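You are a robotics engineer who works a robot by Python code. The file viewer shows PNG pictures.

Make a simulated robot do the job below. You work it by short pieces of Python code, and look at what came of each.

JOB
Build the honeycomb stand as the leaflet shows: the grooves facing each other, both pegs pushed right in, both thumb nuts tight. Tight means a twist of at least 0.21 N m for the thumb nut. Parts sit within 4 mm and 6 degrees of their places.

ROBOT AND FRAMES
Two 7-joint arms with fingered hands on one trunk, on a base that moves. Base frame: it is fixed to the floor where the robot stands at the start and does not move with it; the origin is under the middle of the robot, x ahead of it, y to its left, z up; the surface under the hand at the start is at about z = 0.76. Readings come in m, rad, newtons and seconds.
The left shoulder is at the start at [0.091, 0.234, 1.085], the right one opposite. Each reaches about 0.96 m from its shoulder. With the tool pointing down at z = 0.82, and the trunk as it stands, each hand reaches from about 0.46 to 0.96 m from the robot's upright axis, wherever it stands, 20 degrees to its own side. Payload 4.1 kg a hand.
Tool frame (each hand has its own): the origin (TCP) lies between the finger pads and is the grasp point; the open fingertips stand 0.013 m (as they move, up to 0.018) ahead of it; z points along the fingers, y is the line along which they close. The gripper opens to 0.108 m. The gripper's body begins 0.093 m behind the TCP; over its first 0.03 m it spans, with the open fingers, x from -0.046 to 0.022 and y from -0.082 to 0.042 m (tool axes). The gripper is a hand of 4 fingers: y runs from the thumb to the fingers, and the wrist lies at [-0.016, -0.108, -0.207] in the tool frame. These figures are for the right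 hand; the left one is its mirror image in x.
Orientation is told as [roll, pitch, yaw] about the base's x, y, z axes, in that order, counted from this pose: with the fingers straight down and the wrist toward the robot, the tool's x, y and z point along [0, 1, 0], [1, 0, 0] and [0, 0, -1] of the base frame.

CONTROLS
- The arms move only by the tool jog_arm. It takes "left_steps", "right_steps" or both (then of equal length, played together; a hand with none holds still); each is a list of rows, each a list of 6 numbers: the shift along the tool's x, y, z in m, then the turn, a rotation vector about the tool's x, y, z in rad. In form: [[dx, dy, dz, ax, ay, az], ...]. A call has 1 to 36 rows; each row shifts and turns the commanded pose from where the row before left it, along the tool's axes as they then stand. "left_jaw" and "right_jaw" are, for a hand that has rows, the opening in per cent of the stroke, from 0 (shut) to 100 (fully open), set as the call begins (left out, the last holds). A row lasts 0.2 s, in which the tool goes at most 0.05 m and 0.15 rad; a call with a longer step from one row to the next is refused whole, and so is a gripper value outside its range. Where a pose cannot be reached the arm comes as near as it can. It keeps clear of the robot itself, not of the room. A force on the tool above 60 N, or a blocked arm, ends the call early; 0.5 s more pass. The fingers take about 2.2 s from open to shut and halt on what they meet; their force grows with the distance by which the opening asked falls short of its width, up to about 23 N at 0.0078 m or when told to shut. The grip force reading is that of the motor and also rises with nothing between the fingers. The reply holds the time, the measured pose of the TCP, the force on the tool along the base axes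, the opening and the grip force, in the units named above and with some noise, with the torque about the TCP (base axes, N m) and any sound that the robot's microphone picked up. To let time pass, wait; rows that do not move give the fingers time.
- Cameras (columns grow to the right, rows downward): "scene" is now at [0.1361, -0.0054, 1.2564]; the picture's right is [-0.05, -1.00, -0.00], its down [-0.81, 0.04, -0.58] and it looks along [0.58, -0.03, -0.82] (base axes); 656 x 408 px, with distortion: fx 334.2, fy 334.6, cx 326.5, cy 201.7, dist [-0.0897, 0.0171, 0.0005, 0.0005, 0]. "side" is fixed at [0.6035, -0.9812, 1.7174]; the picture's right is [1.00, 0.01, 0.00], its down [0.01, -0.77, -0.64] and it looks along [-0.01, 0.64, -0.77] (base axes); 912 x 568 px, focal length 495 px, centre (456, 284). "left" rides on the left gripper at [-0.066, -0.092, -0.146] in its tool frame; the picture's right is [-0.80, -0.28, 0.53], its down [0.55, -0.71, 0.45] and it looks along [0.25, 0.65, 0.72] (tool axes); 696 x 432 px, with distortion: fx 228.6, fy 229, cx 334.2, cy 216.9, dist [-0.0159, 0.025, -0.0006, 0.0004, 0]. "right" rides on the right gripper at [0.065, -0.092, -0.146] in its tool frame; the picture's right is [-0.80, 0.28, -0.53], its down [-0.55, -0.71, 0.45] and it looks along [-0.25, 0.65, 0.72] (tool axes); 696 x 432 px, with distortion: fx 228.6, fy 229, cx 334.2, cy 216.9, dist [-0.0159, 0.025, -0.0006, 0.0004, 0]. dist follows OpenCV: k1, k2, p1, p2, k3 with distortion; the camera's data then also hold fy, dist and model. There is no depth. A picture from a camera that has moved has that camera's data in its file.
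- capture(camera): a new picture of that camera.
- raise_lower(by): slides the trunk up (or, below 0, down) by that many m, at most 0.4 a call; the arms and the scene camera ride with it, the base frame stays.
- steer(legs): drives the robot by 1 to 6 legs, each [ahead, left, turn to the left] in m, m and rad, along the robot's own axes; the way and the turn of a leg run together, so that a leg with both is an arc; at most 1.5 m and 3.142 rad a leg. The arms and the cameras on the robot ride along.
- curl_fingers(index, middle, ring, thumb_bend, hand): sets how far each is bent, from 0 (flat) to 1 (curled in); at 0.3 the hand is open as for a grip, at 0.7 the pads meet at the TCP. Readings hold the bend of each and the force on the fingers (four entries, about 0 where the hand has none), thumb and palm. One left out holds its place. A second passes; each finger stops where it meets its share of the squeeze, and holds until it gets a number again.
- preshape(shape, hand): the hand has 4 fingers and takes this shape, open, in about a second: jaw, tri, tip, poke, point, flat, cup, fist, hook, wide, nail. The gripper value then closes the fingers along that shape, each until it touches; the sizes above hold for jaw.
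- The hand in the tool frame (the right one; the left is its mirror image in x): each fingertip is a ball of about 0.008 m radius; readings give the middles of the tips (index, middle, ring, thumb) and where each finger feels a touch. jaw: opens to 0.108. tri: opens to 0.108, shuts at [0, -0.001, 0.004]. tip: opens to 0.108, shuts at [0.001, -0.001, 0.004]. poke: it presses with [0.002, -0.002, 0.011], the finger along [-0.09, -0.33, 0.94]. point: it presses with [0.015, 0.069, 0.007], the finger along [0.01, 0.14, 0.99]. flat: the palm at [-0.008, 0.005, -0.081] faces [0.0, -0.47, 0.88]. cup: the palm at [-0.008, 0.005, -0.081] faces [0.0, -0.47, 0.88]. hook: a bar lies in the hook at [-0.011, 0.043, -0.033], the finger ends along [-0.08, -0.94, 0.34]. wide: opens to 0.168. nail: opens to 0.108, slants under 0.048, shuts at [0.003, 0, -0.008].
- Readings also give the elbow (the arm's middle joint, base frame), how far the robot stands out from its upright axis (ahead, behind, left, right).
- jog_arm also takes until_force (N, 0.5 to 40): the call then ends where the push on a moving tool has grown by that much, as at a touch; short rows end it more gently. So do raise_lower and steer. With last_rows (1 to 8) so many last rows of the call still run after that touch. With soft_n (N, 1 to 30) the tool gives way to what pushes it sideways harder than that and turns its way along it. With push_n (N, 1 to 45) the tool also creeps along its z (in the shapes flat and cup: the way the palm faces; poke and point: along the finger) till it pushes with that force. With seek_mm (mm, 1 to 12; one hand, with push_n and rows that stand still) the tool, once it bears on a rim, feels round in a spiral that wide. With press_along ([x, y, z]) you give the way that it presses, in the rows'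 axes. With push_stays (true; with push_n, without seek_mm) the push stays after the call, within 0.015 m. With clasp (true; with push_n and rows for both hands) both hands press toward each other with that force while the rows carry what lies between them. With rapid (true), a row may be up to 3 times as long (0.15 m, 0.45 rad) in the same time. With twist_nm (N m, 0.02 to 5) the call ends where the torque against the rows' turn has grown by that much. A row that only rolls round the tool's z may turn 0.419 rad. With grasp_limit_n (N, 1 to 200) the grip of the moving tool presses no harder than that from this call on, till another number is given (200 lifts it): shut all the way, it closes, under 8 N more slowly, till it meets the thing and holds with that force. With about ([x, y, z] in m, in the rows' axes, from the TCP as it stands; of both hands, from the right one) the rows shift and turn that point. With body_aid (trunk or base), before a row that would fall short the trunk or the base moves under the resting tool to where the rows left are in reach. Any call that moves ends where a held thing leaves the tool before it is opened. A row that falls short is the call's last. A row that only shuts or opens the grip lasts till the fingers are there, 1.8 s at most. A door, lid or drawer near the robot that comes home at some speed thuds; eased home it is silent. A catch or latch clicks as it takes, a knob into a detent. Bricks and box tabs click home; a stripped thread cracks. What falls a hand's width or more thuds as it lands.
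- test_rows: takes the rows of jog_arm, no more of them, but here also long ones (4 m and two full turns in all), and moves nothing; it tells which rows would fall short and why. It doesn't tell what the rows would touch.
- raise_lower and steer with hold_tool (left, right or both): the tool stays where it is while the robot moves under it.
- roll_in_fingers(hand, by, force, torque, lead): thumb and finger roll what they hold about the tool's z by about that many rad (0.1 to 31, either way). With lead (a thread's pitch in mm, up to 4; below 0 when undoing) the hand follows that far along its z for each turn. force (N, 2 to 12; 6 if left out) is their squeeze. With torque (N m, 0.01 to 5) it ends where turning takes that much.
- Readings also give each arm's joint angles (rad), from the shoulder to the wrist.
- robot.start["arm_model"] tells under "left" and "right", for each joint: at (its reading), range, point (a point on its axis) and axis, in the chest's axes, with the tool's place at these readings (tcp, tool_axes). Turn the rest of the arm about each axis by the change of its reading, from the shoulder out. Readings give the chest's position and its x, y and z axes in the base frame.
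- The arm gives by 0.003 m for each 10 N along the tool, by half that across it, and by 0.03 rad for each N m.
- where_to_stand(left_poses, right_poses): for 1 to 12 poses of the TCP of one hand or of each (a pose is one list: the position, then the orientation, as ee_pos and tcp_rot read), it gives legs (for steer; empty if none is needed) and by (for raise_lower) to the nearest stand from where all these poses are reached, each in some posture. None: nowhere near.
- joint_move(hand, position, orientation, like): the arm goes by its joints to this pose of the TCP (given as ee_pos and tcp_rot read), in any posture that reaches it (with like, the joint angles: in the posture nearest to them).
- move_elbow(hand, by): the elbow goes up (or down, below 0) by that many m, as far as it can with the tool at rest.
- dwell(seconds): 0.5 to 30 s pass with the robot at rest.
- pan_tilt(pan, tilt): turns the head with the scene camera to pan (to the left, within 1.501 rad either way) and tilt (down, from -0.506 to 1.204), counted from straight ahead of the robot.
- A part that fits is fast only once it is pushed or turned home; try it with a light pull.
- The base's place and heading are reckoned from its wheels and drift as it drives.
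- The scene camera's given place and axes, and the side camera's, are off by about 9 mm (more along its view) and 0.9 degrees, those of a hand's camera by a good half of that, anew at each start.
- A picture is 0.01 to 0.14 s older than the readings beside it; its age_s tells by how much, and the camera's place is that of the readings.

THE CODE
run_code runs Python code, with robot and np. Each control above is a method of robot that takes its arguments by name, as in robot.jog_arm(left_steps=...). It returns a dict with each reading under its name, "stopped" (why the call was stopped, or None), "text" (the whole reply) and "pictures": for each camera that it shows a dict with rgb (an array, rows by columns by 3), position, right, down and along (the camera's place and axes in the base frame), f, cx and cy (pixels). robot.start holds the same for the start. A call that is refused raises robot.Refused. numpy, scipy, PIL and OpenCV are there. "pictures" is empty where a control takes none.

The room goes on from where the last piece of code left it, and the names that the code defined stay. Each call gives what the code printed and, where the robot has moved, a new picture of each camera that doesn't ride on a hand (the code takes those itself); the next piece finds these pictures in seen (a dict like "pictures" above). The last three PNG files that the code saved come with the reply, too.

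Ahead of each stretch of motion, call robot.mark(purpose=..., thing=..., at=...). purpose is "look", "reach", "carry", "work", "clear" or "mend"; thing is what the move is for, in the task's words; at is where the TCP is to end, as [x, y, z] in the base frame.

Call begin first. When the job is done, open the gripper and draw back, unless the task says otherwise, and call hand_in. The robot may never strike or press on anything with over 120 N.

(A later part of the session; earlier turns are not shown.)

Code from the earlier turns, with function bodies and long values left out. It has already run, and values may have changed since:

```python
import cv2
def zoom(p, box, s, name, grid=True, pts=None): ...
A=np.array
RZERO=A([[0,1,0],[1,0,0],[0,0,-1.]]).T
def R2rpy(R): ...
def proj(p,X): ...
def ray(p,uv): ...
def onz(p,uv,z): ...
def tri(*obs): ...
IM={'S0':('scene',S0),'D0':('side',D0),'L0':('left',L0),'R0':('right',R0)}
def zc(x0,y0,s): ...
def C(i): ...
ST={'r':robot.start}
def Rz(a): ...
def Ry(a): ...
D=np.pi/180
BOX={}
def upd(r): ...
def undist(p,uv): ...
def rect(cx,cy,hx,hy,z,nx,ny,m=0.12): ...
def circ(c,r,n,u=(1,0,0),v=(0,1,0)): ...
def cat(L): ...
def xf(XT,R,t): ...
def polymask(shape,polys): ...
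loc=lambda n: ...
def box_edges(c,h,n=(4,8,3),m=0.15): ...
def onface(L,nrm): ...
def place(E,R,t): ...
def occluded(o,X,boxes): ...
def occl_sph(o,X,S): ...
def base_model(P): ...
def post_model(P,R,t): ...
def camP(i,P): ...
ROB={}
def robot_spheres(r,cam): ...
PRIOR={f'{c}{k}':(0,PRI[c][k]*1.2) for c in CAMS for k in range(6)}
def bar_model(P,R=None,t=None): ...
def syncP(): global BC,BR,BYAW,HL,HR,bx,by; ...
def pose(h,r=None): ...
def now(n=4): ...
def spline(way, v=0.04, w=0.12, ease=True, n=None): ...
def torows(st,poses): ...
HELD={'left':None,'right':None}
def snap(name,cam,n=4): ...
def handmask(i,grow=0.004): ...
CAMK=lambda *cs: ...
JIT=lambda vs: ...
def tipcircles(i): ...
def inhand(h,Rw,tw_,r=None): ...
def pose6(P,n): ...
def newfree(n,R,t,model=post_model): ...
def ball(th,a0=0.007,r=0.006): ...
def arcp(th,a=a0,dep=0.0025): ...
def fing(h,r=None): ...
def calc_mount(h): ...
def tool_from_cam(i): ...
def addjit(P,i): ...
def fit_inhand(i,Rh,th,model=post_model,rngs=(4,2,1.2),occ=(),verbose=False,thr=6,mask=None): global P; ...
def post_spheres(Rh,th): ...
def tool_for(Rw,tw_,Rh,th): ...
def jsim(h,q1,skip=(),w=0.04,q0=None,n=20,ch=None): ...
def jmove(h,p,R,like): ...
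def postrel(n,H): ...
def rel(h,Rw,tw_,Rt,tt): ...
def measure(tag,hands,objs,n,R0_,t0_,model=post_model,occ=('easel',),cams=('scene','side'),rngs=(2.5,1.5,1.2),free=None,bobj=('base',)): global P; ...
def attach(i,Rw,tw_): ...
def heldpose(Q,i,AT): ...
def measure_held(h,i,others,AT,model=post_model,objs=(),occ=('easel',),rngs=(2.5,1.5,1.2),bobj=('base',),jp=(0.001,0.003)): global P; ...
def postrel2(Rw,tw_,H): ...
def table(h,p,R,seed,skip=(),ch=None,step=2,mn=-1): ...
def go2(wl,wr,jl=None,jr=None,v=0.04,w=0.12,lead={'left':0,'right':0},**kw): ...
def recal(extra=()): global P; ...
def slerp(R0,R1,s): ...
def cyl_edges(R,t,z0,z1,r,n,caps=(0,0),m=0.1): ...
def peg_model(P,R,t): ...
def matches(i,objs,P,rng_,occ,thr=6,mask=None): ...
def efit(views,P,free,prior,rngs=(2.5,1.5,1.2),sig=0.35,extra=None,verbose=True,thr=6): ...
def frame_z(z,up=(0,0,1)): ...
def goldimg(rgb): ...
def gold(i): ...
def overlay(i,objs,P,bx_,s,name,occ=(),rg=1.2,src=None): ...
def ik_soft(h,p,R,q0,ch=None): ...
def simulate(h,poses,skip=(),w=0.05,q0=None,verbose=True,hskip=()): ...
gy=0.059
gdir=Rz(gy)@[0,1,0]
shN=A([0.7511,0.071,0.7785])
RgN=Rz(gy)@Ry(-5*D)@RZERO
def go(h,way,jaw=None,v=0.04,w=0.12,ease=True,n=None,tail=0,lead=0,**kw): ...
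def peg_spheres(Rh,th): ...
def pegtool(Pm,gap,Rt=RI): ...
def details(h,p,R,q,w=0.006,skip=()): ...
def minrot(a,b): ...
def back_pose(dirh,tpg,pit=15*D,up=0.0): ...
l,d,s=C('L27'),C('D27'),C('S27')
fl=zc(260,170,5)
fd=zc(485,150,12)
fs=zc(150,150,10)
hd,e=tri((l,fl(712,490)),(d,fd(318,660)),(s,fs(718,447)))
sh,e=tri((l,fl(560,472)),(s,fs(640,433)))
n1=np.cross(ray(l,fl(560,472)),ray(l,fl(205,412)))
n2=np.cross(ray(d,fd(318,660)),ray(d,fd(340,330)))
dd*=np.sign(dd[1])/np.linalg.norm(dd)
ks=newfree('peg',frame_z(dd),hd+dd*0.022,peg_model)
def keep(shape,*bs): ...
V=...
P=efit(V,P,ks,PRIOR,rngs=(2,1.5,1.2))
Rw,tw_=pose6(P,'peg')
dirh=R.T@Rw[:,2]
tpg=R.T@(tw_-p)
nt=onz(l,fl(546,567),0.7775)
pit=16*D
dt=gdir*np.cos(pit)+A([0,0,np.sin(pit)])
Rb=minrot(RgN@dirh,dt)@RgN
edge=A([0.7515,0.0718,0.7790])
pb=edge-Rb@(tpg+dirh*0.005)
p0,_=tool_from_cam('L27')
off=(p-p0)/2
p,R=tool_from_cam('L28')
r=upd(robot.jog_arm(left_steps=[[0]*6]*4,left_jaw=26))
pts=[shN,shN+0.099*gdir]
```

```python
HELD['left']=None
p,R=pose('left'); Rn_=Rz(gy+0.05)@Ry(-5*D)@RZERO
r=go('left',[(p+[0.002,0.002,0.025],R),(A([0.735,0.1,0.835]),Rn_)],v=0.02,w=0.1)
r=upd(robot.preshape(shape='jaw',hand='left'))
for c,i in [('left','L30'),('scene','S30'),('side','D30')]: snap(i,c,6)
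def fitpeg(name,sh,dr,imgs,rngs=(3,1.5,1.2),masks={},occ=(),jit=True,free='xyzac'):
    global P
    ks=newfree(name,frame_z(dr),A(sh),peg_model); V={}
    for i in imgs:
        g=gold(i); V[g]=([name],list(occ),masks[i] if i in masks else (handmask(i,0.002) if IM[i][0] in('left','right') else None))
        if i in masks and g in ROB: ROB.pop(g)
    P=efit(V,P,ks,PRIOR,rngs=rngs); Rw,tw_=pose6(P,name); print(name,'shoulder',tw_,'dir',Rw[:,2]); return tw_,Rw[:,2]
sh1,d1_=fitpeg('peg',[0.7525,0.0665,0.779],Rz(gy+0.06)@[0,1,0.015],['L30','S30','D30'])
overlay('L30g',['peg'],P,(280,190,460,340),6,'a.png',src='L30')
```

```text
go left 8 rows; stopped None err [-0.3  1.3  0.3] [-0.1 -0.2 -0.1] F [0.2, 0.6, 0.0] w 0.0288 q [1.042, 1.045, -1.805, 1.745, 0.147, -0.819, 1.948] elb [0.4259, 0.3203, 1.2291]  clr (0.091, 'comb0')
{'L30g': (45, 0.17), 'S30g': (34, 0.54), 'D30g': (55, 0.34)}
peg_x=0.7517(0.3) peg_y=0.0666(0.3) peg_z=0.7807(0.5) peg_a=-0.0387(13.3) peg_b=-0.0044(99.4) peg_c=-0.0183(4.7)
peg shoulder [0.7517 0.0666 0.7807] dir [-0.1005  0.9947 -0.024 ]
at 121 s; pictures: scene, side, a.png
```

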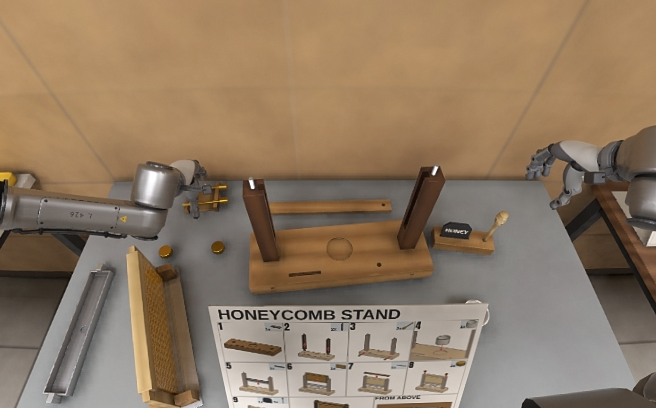

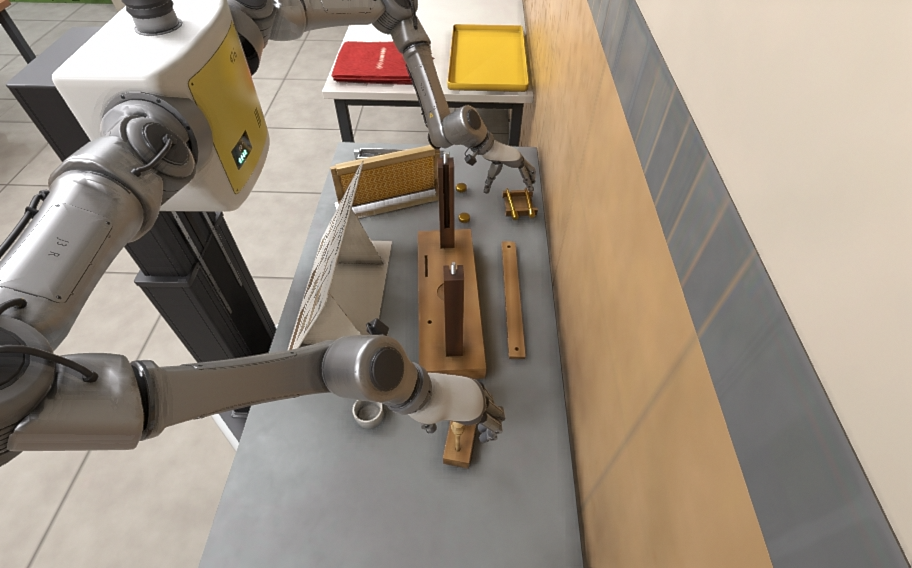

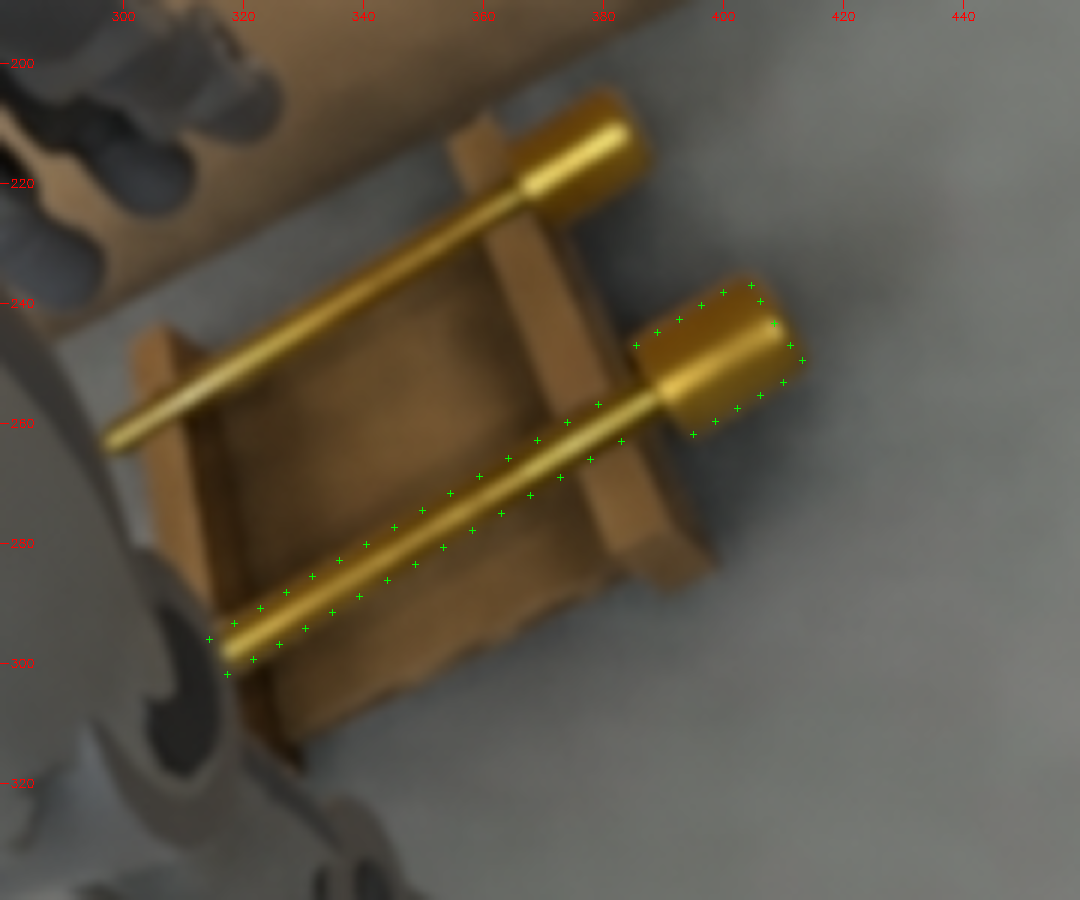

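```python
ks=newfree('peg',frame_z(Rz(0.105)@[0,1,0.02]),A([0.7517,0.0666,0.779]),peg_model)
P=efit({'L30g':(['peg'],[],handmask('L30',0.002))},P,['peg_x','peg_y','peg_c'],PRIOR); Rw,sh1=pose6(P,'peg'); d1_=Rw[:,2]; print(sh1,d1_)
yw=np.arctan2(-d1_[0],d1_[1]); Rg=Rz(yw)@Ry(-5*D)@RZERO; Rg=minrot(Rg[:,0],d1_)@Rg
pg=sh1+0.0335*d1_-Rg@[0,-0.0004,0.0035]
robot.mark(purpose='reach',thing='peg',at=[float(x) for x in pg])
r=go('left',[(pg+[0,0,0.04],Rg)],jaw=14,v=0.006,tail=3); fing('left')
r=go('left',[(pg,Rg)],v=0.012); fing('left'); assert not r['stopped']
snap('L31','left'); p,R=tool_from_cam('L31'); print('rod in tool',R.T@(sh1+0.0335*d1_-p), pose('left')[1].T@(sh1+0.0335*d1_-pose('left')[0]))
zoom(IM['L31'][1],(280,190,440,330),7,'a.png',pts=np.r_[proj(C('L31'),[sh1+d1_*z for z in np.linspace(-0.023,0.099,12)])])
```

```text
{'L30g': (44, 0.16)}
peg_x=0.7529(0.1) peg_y=0.0664(0.4) peg_c=0.0248(2.0)
[0.7529 0.0664 0.779 ] [-0.1294  0.9914  0.02  ]
  go left 9 rows; stopped None err [ 1.  -0.1  0.2] [ 0.3  0.1 -0.2] F [-0.4, -0.1, -0.1] w 0.0162 q [1.044, 0.991, -1.806, 1.679, 0.182, -0.833, 1.927] elb [0.4336, 0.3015, 1.2192]  clr (0.094, 'comb0')
   tips [[-0.0075, 0.0123, 0.0029], [0.0097, 0.0143, 0.0026], [0.0272, 0.016, 0.0003], [-0.0004, -0.0103, 0.0016]] 
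   touch None ff [0.1, 0.1, 0.0, 0.0, 0.1, 0.1] w 0.0162 g 0.1 F [0.11, -0.22, 0.11] T [-0.02, 0.0, 0.01]
  go left 6 rows; stopped None err [-0.3  1.   0.8] [-0.1  0.2  0.3] F [0.1, 0.6, -0.3] w 0.0144 q [0.984, 0.935, -1.799, 1.576, 0.129, -0.794, 1.965] elb [0.4358, 0.294, 1.185]  clr (0.071, 'comb0')
   tips [[-0.0079, 0.0148, 0.0042], [0.01, 0.0156, 0.0043], [0.0272, 0.016, 0.0003], [-0.0005, -0.0164, 0.0033]] 
   touch None ff [0.0, 0.1, 0.1, 0.1, 0.1, 0.1] w 0.0144 g 0.1 F [0.1, 0.6, -0.3] T [0.01, 0.06, 0.04]
rod in tool [ 0.0013 -0.0005  0.0047] [-0.001  -0.0003  0.0043]
at 125 s; pictures: scene, side, a.png
```

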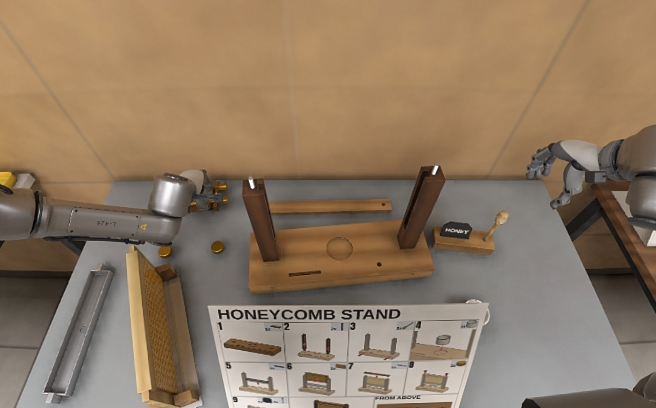

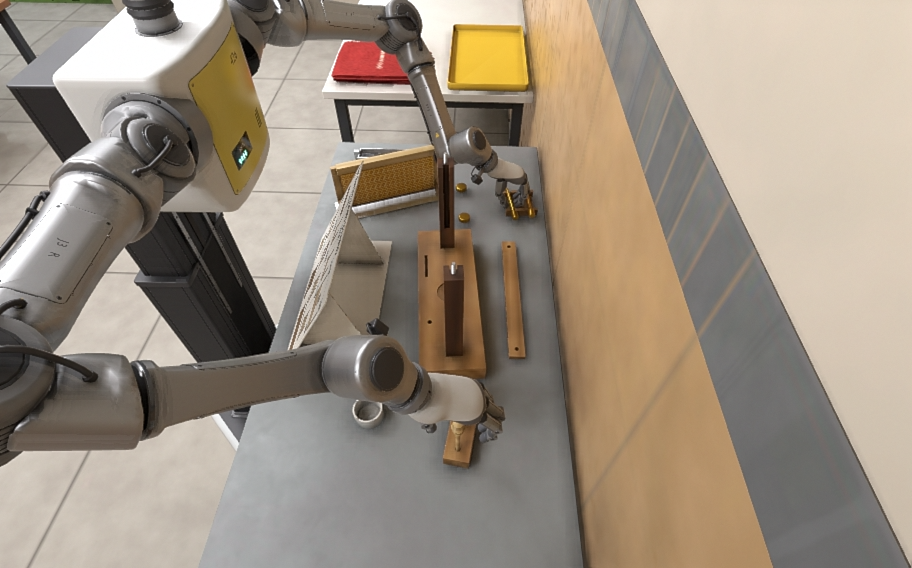

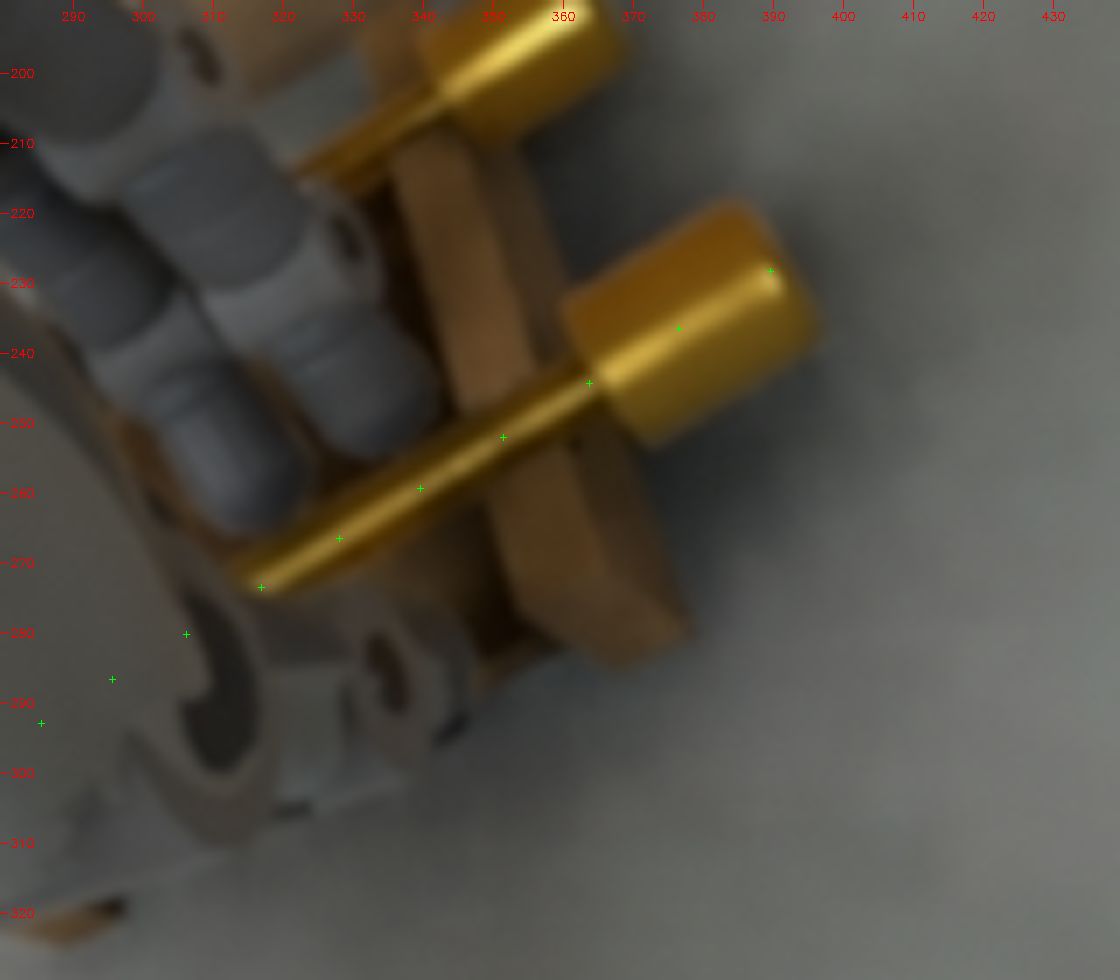

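```python
r=upd(robot.jog_arm(left_steps=[[0,0,0.0013,0,0,0]]+[[0]*6]*4,left_jaw=0,grasp_limit_n=7)); fing('left')
snap('L32','left')
p,R=pose('left')
r=go('left',[(p+[0,0,0.009],R)],v=0.003,ease=False,tail=1); fing('left')
snap('L33','left')
r=upd(robot.dwell(seconds=2.0)); fing('left'); snap('L34','left')
def pegpix(i,box_=(345,200,410,265)):
    g=goldimg(IM[i][1]['rgb'])[...,0].astype(float); return g
def shift(i,j,bx_):
    x0,y0,x1,y1=bx_; a=IM[i][1]['rgb'][y0:y1,x0:x1].astype(np.float32); b=IM[j][1]['rgb'][y0:y1,x0:x1].astype(np.float32)
    a=goldimg(a)[...,0].astype(np.float32); b=goldimg(b)[...,0].astype(np.float32); a=np.clip(a,70,130); b=np.clip(b,70,130)
    W=np.eye(2,3,dtype=np.float32); _,W=cv2.findTransformECC(a,b,W,cv2.MOTION_TRANSLATION); return W[:,2]
print(shift('L32','L33',(358,214,402,258)),shift('L33','L34',(358,214,402,258)))
zoom(IM['L34'][1],(280,190,440,330),7,'a.png')
```

```text
tips [[-0.0078, 0.0072, 0.004], [0.01, 0.0057, 0.0038], [0.027, 0.0039, 0.0002], [-0.0019, -0.0046, 0.0029]] 
   touch None ff [0.1, 0.0, 0.0, 0.1, 0.0, 0.1] w 0.0012 g 3.4 F [0.13, -0.16, 0.05] T [0.01, 0.0, 0.0]
  go left 5 rows; stopped None err [-0.6 -0.9 -0.1] [0. 0. 0.] F [0.1, 0.2, -0.8] w 0.0026 q [0.991, 0.946, -1.796, 1.599, 0.14, -0.805, 1.957] elb [0.4343, 0.2946, 1.1937]  clr (0.074, 'comb0')
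   tips [[-0.0078, 0.0072, 0.004], [0.0101, 0.0067, 0.0041], [0.0266, 0.0052, -0.0002], [-0.003, -0.004, 0.0021]] 
   touch [[-0.0087, 0.0041, -0.0009], None, None, [-0.0057, 0.0004, -0.0041]] ff [0.5, 0.0, 0.0, 0.0, 0.6, 0.0] w 0.0026 g 2.7 F [0.1, 0.2, -0.8] T [-0.03, 0.05, -0.02]
   tips [[-0.0078, 0.0072, 0.004], [0.0101, 0.0067, 0.0041], [0.0266, 0.0052, -0.0002], [-0.003, -0.004, 0.0021]] 
   touch [[-0.0087, 0.004, -0.0011], None, None, [-0.005, 0.0005, -0.004]] ff [0.5, 0.0, 0.0, 0.1, 0.6, 0.0] w 0.0026 g 3.1 F [-0.03, 0.04, -0.49] T [0.01, 0.04, -0.02]
[2.4888 5.1285] [-0.0494  0.0578]
at 129 s; pictures: scene, side, a.png
```

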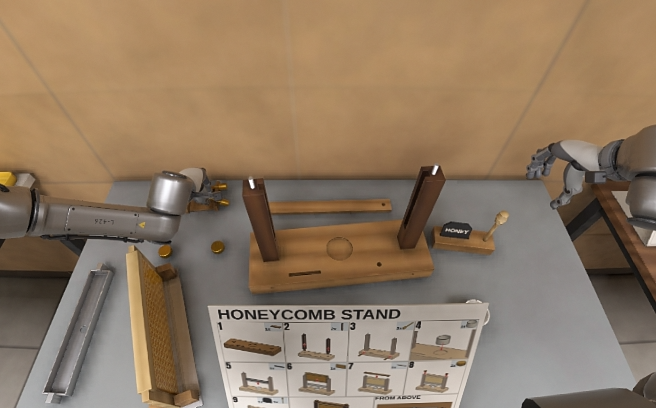

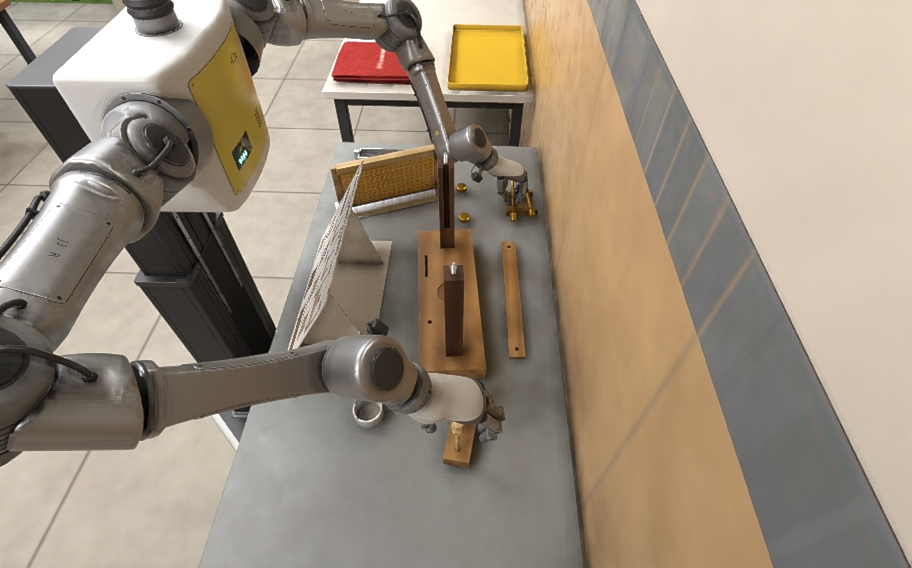

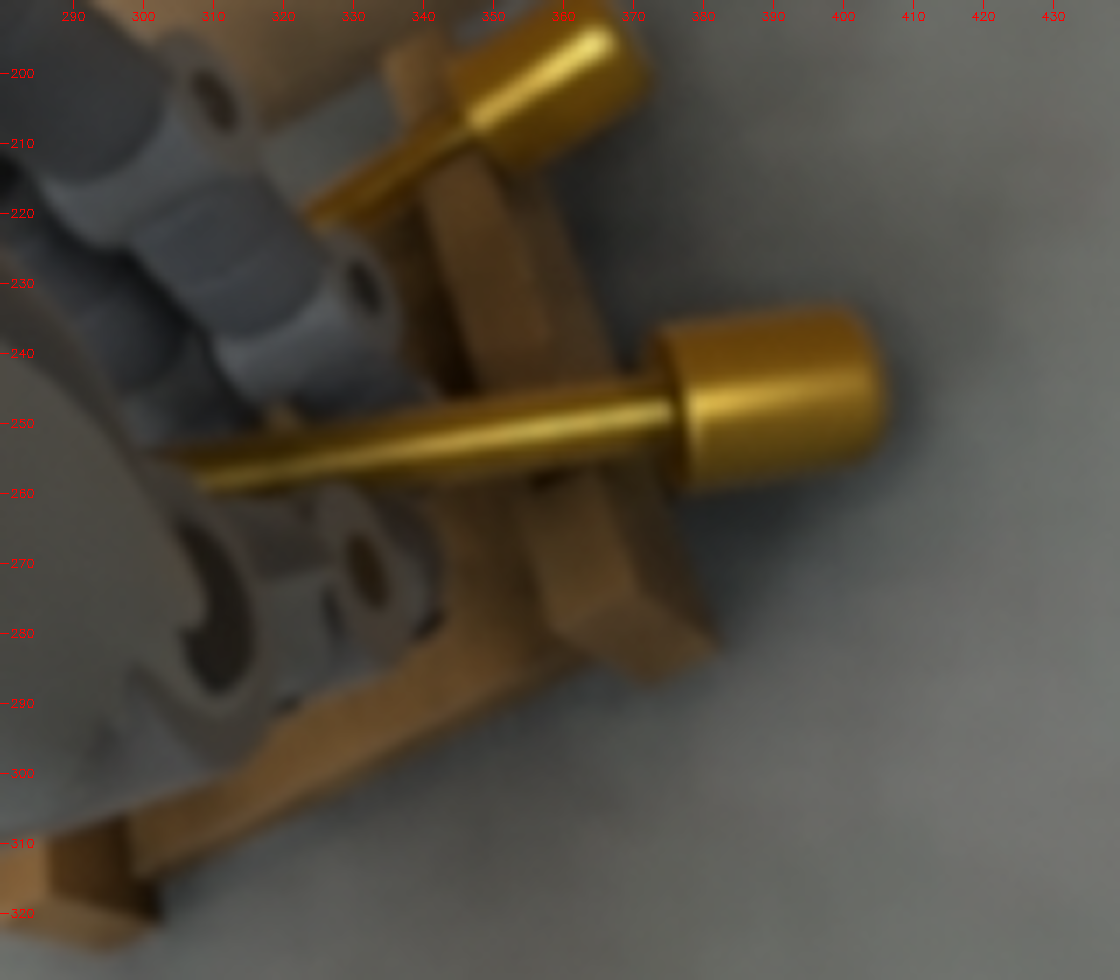

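```python
robot.mark(purpose='mend',thing='peg',at=[float(x) for x in pg])
p,R=pose('left')
r=go('left',[(p-[0,0,0.009],R)],v=0.003,ease=False); fing('left')
r=upd(robot.jog_arm(left_steps=[[0]*6]*3,left_jaw=17)); fing('left')
snap('L35','left'); snap('D35','side')
zoom(IM['L35'][1],(280,190,440,330),7,'a.png',pts=proj(C('L35'),[sh1+d1_*z for z in np.linspace(-0.023,0.099,12)])); zoom(IM['D35'][1],(485,160,555,230),12,'b.png')
print('floor',tri((C('L17'),zc(345,90,8)(825,590)),(C('L27'),zc(260,170,5)(527,688)),(C('L30'),zc(280,190,6)(622,578))))
print('support top corner',tri((C('L17'),zc(345,90,8)(797,560)),(C('L27'),zc(260,170,5)(527,680)),(C('L30'),zc(280,190,6)(610,556)),(C('L29'),zc(250,190,6)(568,582))))
```

```text
go left 4 rows; stopped None err [-0.2 -1.1  0.4] [0. 0. 0.] F [0.4, -0.2, 0.6] w 0.0023 q [0.976, 0.932, -1.791, 1.573, 0.127, -0.796, 1.96] elb [0.4351, 0.2926, 1.1843]  clr (0.069, 'comb0')
   tips [[-0.0078, 0.0072, 0.004], [0.0101, 0.0067, 0.0041], [0.0266, 0.0052, -0.0002], [-0.003, -0.004, 0.0021]] 
   touch [[-0.0091, 0.004, -0.0017], None, None, [-0.004, -0.0003, -0.0039]] ff [0.6, 0.1, 0.0, 0.0, 0.6, 0.0] w 0.0023 g 2.7 F [0.4, -0.2, 0.6] T [-0.02, 0.0, 0.02]
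   tips [[-0.0092, 0.0177, 0.0045], [0.0097, 0.0174, 0.0037], [0.0276, 0.018, -0.0002], [0.0002, -0.0169, 0.0028]] 
   touch None ff [0.1, 0.0, 0.0, 0.1, 0.0, 0.1] w 0.0182 g 0.1 F [-0.27, -0.06, -0.34] T [0.0, -0.03, -0.01]
floor (array([0.7309, 0.0806, 0.7733]), [array([-1.1,  0.4]), array([0.3, 0.8]), array([ 0.5, -0.4])])
support top corner (array([0.7316, 0.0793, 0.7792]), [array([-0.6,  0.7]), array([ 0.7, -1.3]), array([ 1., -0.]), array([-1.1,  1. ])])
at 132 s; pictures: scene, side, a.png, b.png
```

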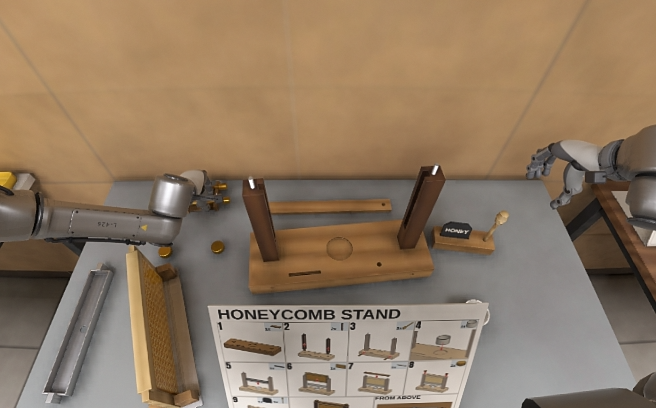

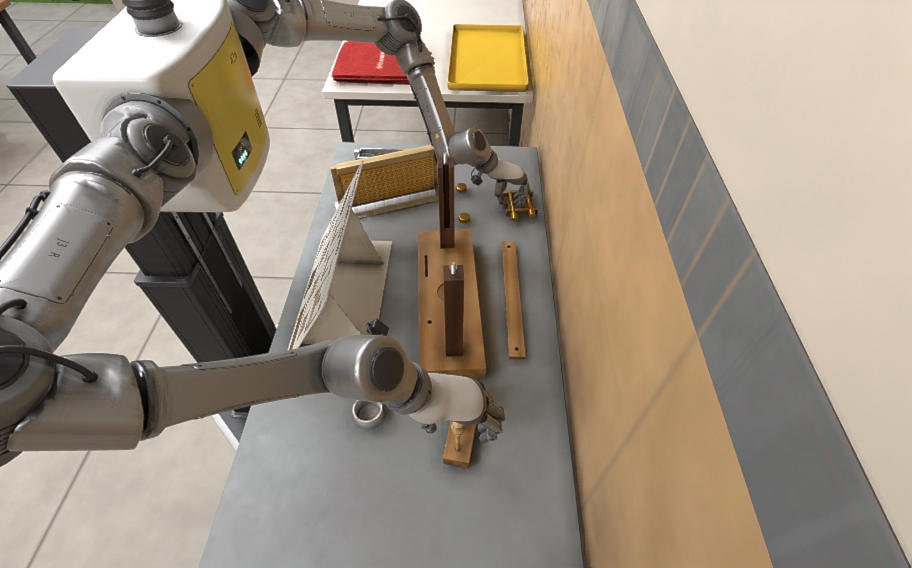

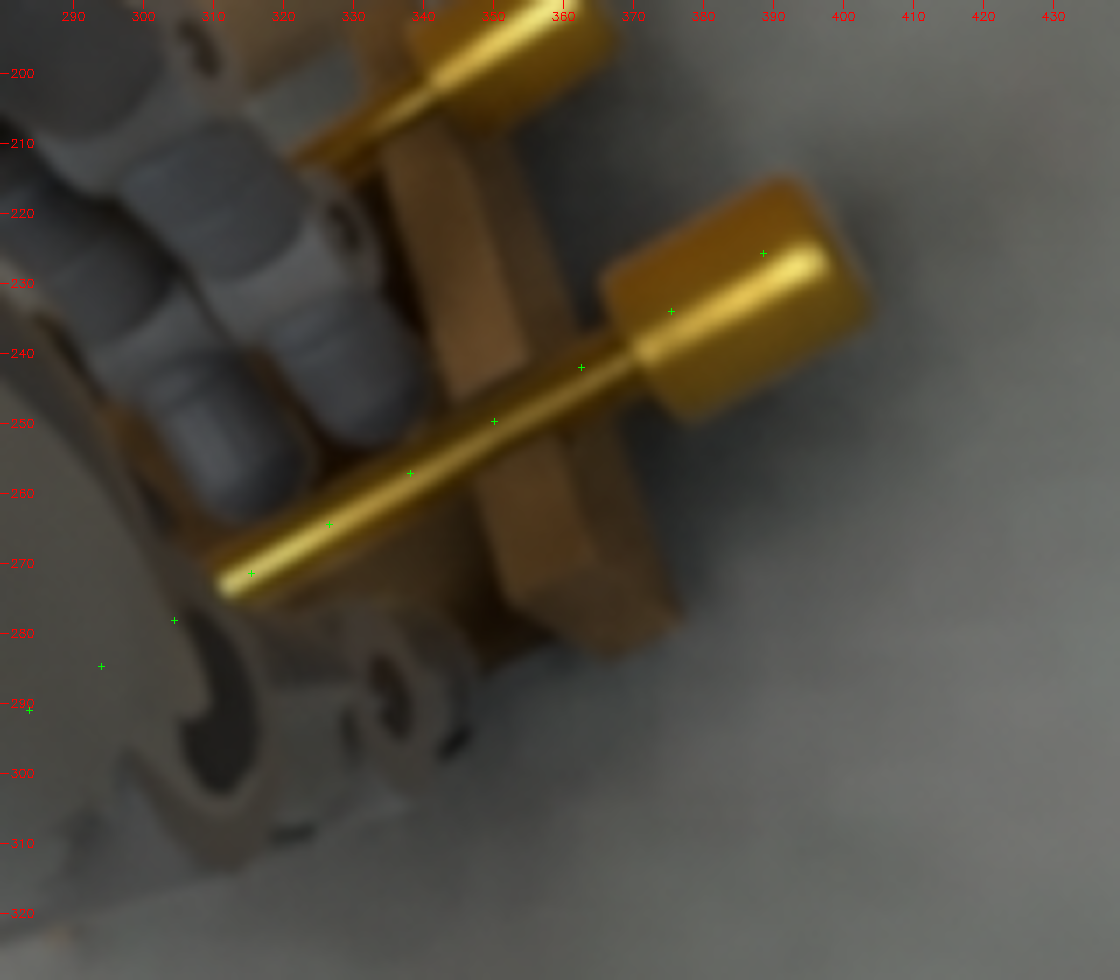

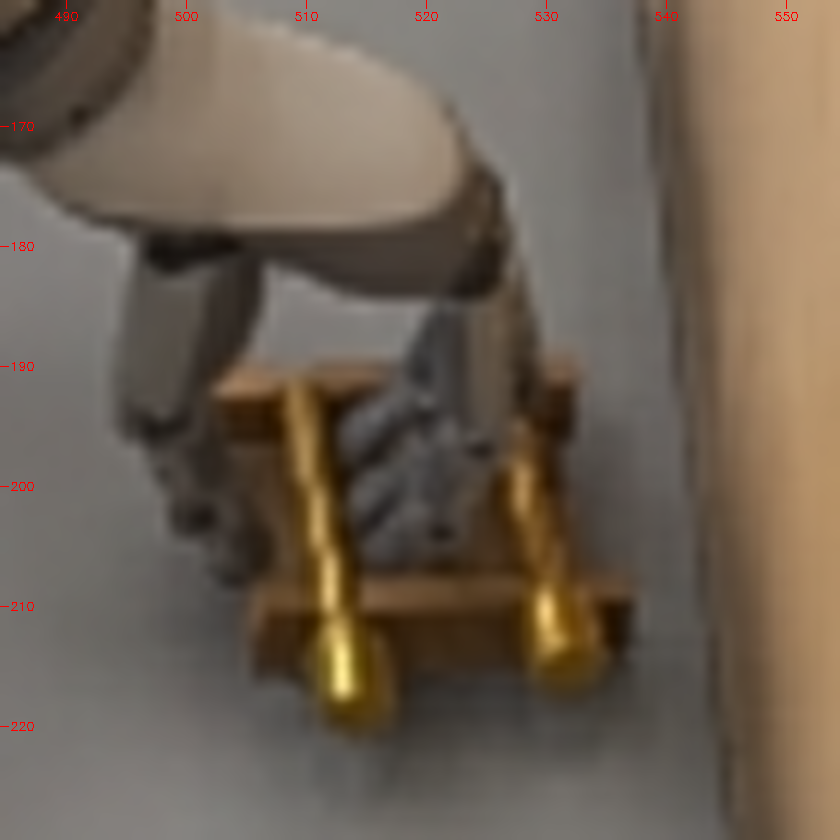

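```python
import inspect
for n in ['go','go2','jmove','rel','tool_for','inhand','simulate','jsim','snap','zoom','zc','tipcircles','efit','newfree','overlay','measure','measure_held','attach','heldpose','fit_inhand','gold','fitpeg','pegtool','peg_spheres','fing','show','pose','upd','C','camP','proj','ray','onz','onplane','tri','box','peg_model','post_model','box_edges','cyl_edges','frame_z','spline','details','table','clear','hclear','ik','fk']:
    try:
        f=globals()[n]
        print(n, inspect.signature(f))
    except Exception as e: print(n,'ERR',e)
print(list(BOX.keys()) if isinstance(BOX,dict) else BOX)
print(ST['r']['text'])
```

```text
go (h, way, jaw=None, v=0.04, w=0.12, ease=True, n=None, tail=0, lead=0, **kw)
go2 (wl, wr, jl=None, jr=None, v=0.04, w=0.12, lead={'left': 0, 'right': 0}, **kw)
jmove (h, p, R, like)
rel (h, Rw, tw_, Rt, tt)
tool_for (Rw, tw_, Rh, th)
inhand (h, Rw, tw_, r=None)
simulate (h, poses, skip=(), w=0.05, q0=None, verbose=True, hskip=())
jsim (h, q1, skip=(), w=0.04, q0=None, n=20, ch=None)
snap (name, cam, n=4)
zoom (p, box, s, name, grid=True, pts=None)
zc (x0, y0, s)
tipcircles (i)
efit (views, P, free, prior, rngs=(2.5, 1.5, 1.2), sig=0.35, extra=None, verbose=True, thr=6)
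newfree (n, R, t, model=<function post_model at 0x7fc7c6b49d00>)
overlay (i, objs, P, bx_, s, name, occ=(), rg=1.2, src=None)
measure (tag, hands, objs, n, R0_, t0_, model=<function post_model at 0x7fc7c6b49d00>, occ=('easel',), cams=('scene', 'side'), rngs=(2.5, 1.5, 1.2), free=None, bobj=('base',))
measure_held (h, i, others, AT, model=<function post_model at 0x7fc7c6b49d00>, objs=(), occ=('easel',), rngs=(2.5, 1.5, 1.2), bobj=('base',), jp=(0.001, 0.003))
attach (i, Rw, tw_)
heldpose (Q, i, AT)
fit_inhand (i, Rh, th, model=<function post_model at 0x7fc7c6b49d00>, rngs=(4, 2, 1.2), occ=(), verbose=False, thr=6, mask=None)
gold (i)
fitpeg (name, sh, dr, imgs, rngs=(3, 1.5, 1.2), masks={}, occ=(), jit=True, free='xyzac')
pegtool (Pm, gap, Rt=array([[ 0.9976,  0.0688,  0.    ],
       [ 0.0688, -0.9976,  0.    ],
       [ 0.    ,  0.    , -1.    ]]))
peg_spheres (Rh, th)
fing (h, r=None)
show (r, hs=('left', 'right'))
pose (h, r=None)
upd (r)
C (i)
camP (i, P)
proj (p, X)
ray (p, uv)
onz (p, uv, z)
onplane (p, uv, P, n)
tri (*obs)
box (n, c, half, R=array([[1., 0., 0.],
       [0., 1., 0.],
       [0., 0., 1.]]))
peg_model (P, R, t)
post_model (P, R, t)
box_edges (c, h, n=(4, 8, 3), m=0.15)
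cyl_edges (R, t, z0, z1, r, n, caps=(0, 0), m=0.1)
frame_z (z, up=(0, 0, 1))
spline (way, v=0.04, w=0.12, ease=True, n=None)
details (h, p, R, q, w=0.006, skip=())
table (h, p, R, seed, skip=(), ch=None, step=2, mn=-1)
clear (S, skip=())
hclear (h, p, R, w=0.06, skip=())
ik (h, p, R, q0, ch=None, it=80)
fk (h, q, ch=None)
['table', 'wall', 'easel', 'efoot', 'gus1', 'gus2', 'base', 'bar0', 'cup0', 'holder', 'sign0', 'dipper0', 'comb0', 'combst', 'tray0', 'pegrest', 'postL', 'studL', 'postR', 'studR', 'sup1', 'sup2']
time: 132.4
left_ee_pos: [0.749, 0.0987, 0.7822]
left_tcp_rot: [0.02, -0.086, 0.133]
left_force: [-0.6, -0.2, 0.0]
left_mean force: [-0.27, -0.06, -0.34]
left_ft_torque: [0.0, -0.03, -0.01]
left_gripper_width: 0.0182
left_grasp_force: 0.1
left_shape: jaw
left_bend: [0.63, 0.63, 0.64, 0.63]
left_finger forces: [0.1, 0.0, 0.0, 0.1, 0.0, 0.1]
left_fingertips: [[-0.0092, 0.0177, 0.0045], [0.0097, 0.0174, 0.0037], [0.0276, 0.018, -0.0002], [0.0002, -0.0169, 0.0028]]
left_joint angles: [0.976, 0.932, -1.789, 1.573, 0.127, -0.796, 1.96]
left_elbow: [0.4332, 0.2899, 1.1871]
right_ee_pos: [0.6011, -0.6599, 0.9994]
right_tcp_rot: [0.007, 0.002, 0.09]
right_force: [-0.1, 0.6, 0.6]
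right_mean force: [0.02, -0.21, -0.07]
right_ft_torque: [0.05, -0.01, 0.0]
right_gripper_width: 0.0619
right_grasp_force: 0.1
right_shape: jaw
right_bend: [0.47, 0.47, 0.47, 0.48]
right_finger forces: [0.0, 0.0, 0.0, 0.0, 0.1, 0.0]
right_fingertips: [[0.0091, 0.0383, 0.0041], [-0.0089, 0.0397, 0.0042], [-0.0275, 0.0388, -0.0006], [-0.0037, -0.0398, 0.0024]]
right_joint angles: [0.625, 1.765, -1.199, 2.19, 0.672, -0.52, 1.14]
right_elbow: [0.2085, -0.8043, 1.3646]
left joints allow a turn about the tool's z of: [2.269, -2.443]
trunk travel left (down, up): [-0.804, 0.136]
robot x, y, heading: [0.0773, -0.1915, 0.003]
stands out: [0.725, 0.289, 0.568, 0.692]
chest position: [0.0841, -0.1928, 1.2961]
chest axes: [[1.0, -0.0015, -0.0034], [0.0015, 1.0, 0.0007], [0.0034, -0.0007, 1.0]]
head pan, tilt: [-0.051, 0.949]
at 132 s; pictures: none, as the robot has not moved
```

```python
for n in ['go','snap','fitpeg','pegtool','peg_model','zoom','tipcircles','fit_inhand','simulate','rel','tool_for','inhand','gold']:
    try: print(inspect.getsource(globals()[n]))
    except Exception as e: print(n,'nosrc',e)
snap('L36','left'); snap('S36','scene'); snap('D36','side')
from PIL import Image
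Image.fromarray(IM['L36']['rgb'].astype(np.uint8)).resize((1392,864),Image.LANCZOS).save('a.png')
Image.fromarray(IM['S36']['rgb'].astype(np.uint8)).resize((1312,816),Image.LANCZOS).save('b.png')
Image.fromarray(IM['D36']['rgb'].astype(np.uint8)).resize((1368,852),Image.LANCZOS).save('c.png')
```

```text
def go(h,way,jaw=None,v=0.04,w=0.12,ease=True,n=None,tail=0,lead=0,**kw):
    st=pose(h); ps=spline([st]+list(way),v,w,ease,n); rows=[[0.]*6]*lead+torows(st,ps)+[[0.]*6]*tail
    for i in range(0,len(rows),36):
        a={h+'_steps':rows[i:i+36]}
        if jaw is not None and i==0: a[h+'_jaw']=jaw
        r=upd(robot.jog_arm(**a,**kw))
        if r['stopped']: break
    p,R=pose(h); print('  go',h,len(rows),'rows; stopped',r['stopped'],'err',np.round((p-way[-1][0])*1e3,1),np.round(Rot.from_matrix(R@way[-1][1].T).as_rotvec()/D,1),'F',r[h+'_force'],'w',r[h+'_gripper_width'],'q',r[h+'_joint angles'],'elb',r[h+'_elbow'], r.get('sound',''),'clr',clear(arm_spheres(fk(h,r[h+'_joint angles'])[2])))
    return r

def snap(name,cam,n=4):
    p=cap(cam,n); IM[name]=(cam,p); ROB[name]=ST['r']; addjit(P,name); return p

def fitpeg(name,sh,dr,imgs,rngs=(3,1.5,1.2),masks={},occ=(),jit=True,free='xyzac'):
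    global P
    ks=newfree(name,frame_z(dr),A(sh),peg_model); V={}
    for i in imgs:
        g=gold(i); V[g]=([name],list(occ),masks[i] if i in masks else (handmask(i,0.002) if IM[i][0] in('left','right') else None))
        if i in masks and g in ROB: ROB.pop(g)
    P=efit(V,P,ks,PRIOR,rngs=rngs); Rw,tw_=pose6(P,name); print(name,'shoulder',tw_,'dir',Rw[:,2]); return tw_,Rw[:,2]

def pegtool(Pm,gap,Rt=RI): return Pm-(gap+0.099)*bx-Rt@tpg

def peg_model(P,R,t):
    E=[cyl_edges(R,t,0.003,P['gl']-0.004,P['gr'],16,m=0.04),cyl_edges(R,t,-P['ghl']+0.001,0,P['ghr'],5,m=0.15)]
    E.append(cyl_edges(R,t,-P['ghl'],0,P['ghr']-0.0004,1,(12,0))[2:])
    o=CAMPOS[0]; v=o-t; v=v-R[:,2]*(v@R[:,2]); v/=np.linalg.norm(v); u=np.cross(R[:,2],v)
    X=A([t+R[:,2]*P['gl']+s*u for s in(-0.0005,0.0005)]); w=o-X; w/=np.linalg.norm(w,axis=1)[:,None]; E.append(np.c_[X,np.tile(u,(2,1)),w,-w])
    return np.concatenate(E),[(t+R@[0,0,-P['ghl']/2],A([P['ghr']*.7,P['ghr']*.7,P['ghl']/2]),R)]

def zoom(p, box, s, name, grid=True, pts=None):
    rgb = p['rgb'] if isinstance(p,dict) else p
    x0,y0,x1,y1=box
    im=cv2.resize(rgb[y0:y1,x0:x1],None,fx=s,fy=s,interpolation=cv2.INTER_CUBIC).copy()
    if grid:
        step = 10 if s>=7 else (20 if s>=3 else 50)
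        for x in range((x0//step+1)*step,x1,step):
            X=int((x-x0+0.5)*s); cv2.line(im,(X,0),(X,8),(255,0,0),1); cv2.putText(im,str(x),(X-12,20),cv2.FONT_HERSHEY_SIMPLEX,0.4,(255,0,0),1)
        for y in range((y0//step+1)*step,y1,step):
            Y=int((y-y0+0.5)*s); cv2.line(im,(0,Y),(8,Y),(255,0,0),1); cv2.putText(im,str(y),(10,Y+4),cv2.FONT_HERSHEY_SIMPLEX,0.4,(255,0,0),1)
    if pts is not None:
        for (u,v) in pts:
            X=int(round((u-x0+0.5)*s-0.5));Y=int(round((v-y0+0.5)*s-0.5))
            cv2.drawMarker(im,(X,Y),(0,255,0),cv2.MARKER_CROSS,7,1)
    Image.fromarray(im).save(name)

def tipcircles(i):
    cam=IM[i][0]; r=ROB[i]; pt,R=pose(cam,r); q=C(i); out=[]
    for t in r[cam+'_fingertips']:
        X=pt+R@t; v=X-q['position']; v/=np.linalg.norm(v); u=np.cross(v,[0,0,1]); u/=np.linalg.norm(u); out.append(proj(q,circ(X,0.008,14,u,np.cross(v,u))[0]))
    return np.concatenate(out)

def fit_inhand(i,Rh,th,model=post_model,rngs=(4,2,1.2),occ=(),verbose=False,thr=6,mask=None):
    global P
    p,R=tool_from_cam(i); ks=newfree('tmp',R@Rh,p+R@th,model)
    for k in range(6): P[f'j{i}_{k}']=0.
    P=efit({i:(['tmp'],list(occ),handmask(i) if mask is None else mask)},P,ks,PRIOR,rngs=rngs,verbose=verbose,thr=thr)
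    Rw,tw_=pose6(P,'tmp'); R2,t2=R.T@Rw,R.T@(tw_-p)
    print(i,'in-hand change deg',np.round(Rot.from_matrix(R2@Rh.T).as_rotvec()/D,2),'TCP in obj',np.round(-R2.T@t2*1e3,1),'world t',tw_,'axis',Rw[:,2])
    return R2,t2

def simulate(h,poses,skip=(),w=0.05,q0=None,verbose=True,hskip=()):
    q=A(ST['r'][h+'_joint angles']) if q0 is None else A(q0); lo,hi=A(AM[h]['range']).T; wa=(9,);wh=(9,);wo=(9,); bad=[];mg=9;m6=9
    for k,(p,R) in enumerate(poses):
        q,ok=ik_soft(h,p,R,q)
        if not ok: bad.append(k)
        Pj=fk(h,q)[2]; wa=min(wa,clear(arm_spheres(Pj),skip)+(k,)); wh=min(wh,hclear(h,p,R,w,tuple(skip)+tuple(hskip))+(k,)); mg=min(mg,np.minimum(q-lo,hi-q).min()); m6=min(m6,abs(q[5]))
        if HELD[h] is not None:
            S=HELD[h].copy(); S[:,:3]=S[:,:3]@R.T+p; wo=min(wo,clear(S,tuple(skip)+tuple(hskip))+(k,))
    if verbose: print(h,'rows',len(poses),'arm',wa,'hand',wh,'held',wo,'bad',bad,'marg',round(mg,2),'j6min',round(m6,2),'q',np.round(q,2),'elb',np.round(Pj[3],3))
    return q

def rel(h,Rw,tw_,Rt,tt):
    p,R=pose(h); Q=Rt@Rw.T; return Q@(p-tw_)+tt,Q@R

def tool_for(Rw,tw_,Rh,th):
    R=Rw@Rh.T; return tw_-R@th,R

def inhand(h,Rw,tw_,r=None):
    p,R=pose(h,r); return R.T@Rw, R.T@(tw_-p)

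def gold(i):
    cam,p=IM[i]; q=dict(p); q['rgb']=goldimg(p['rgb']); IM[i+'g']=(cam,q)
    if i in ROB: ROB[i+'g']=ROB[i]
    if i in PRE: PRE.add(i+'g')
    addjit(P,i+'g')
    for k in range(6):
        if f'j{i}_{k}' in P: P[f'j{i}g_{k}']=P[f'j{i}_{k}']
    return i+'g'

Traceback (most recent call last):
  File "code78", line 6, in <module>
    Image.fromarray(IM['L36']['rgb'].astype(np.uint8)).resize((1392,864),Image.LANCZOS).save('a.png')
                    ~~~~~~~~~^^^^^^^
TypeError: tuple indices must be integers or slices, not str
at 132 s; pictures: none, as the robot has not moved
```

```python
Image.fromarray(IM['L36'][1]['rgb'].astype(np.uint8)).resize((1392,864),Image.LANCZOS).save('a.png')
Image.fromarray(IM['S36'][1]['rgb'].astype(np.uint8)).resize((1312,816),Image.LANCZOS).save('b.png')
Image.fromarray(IM['D36'][1]['rgb'].astype(np.uint8)).resize((1368,852),Image.LANCZOS).save('c.png')
```

```text
at 132 s; pictures: a.png, b.png, c.png
```

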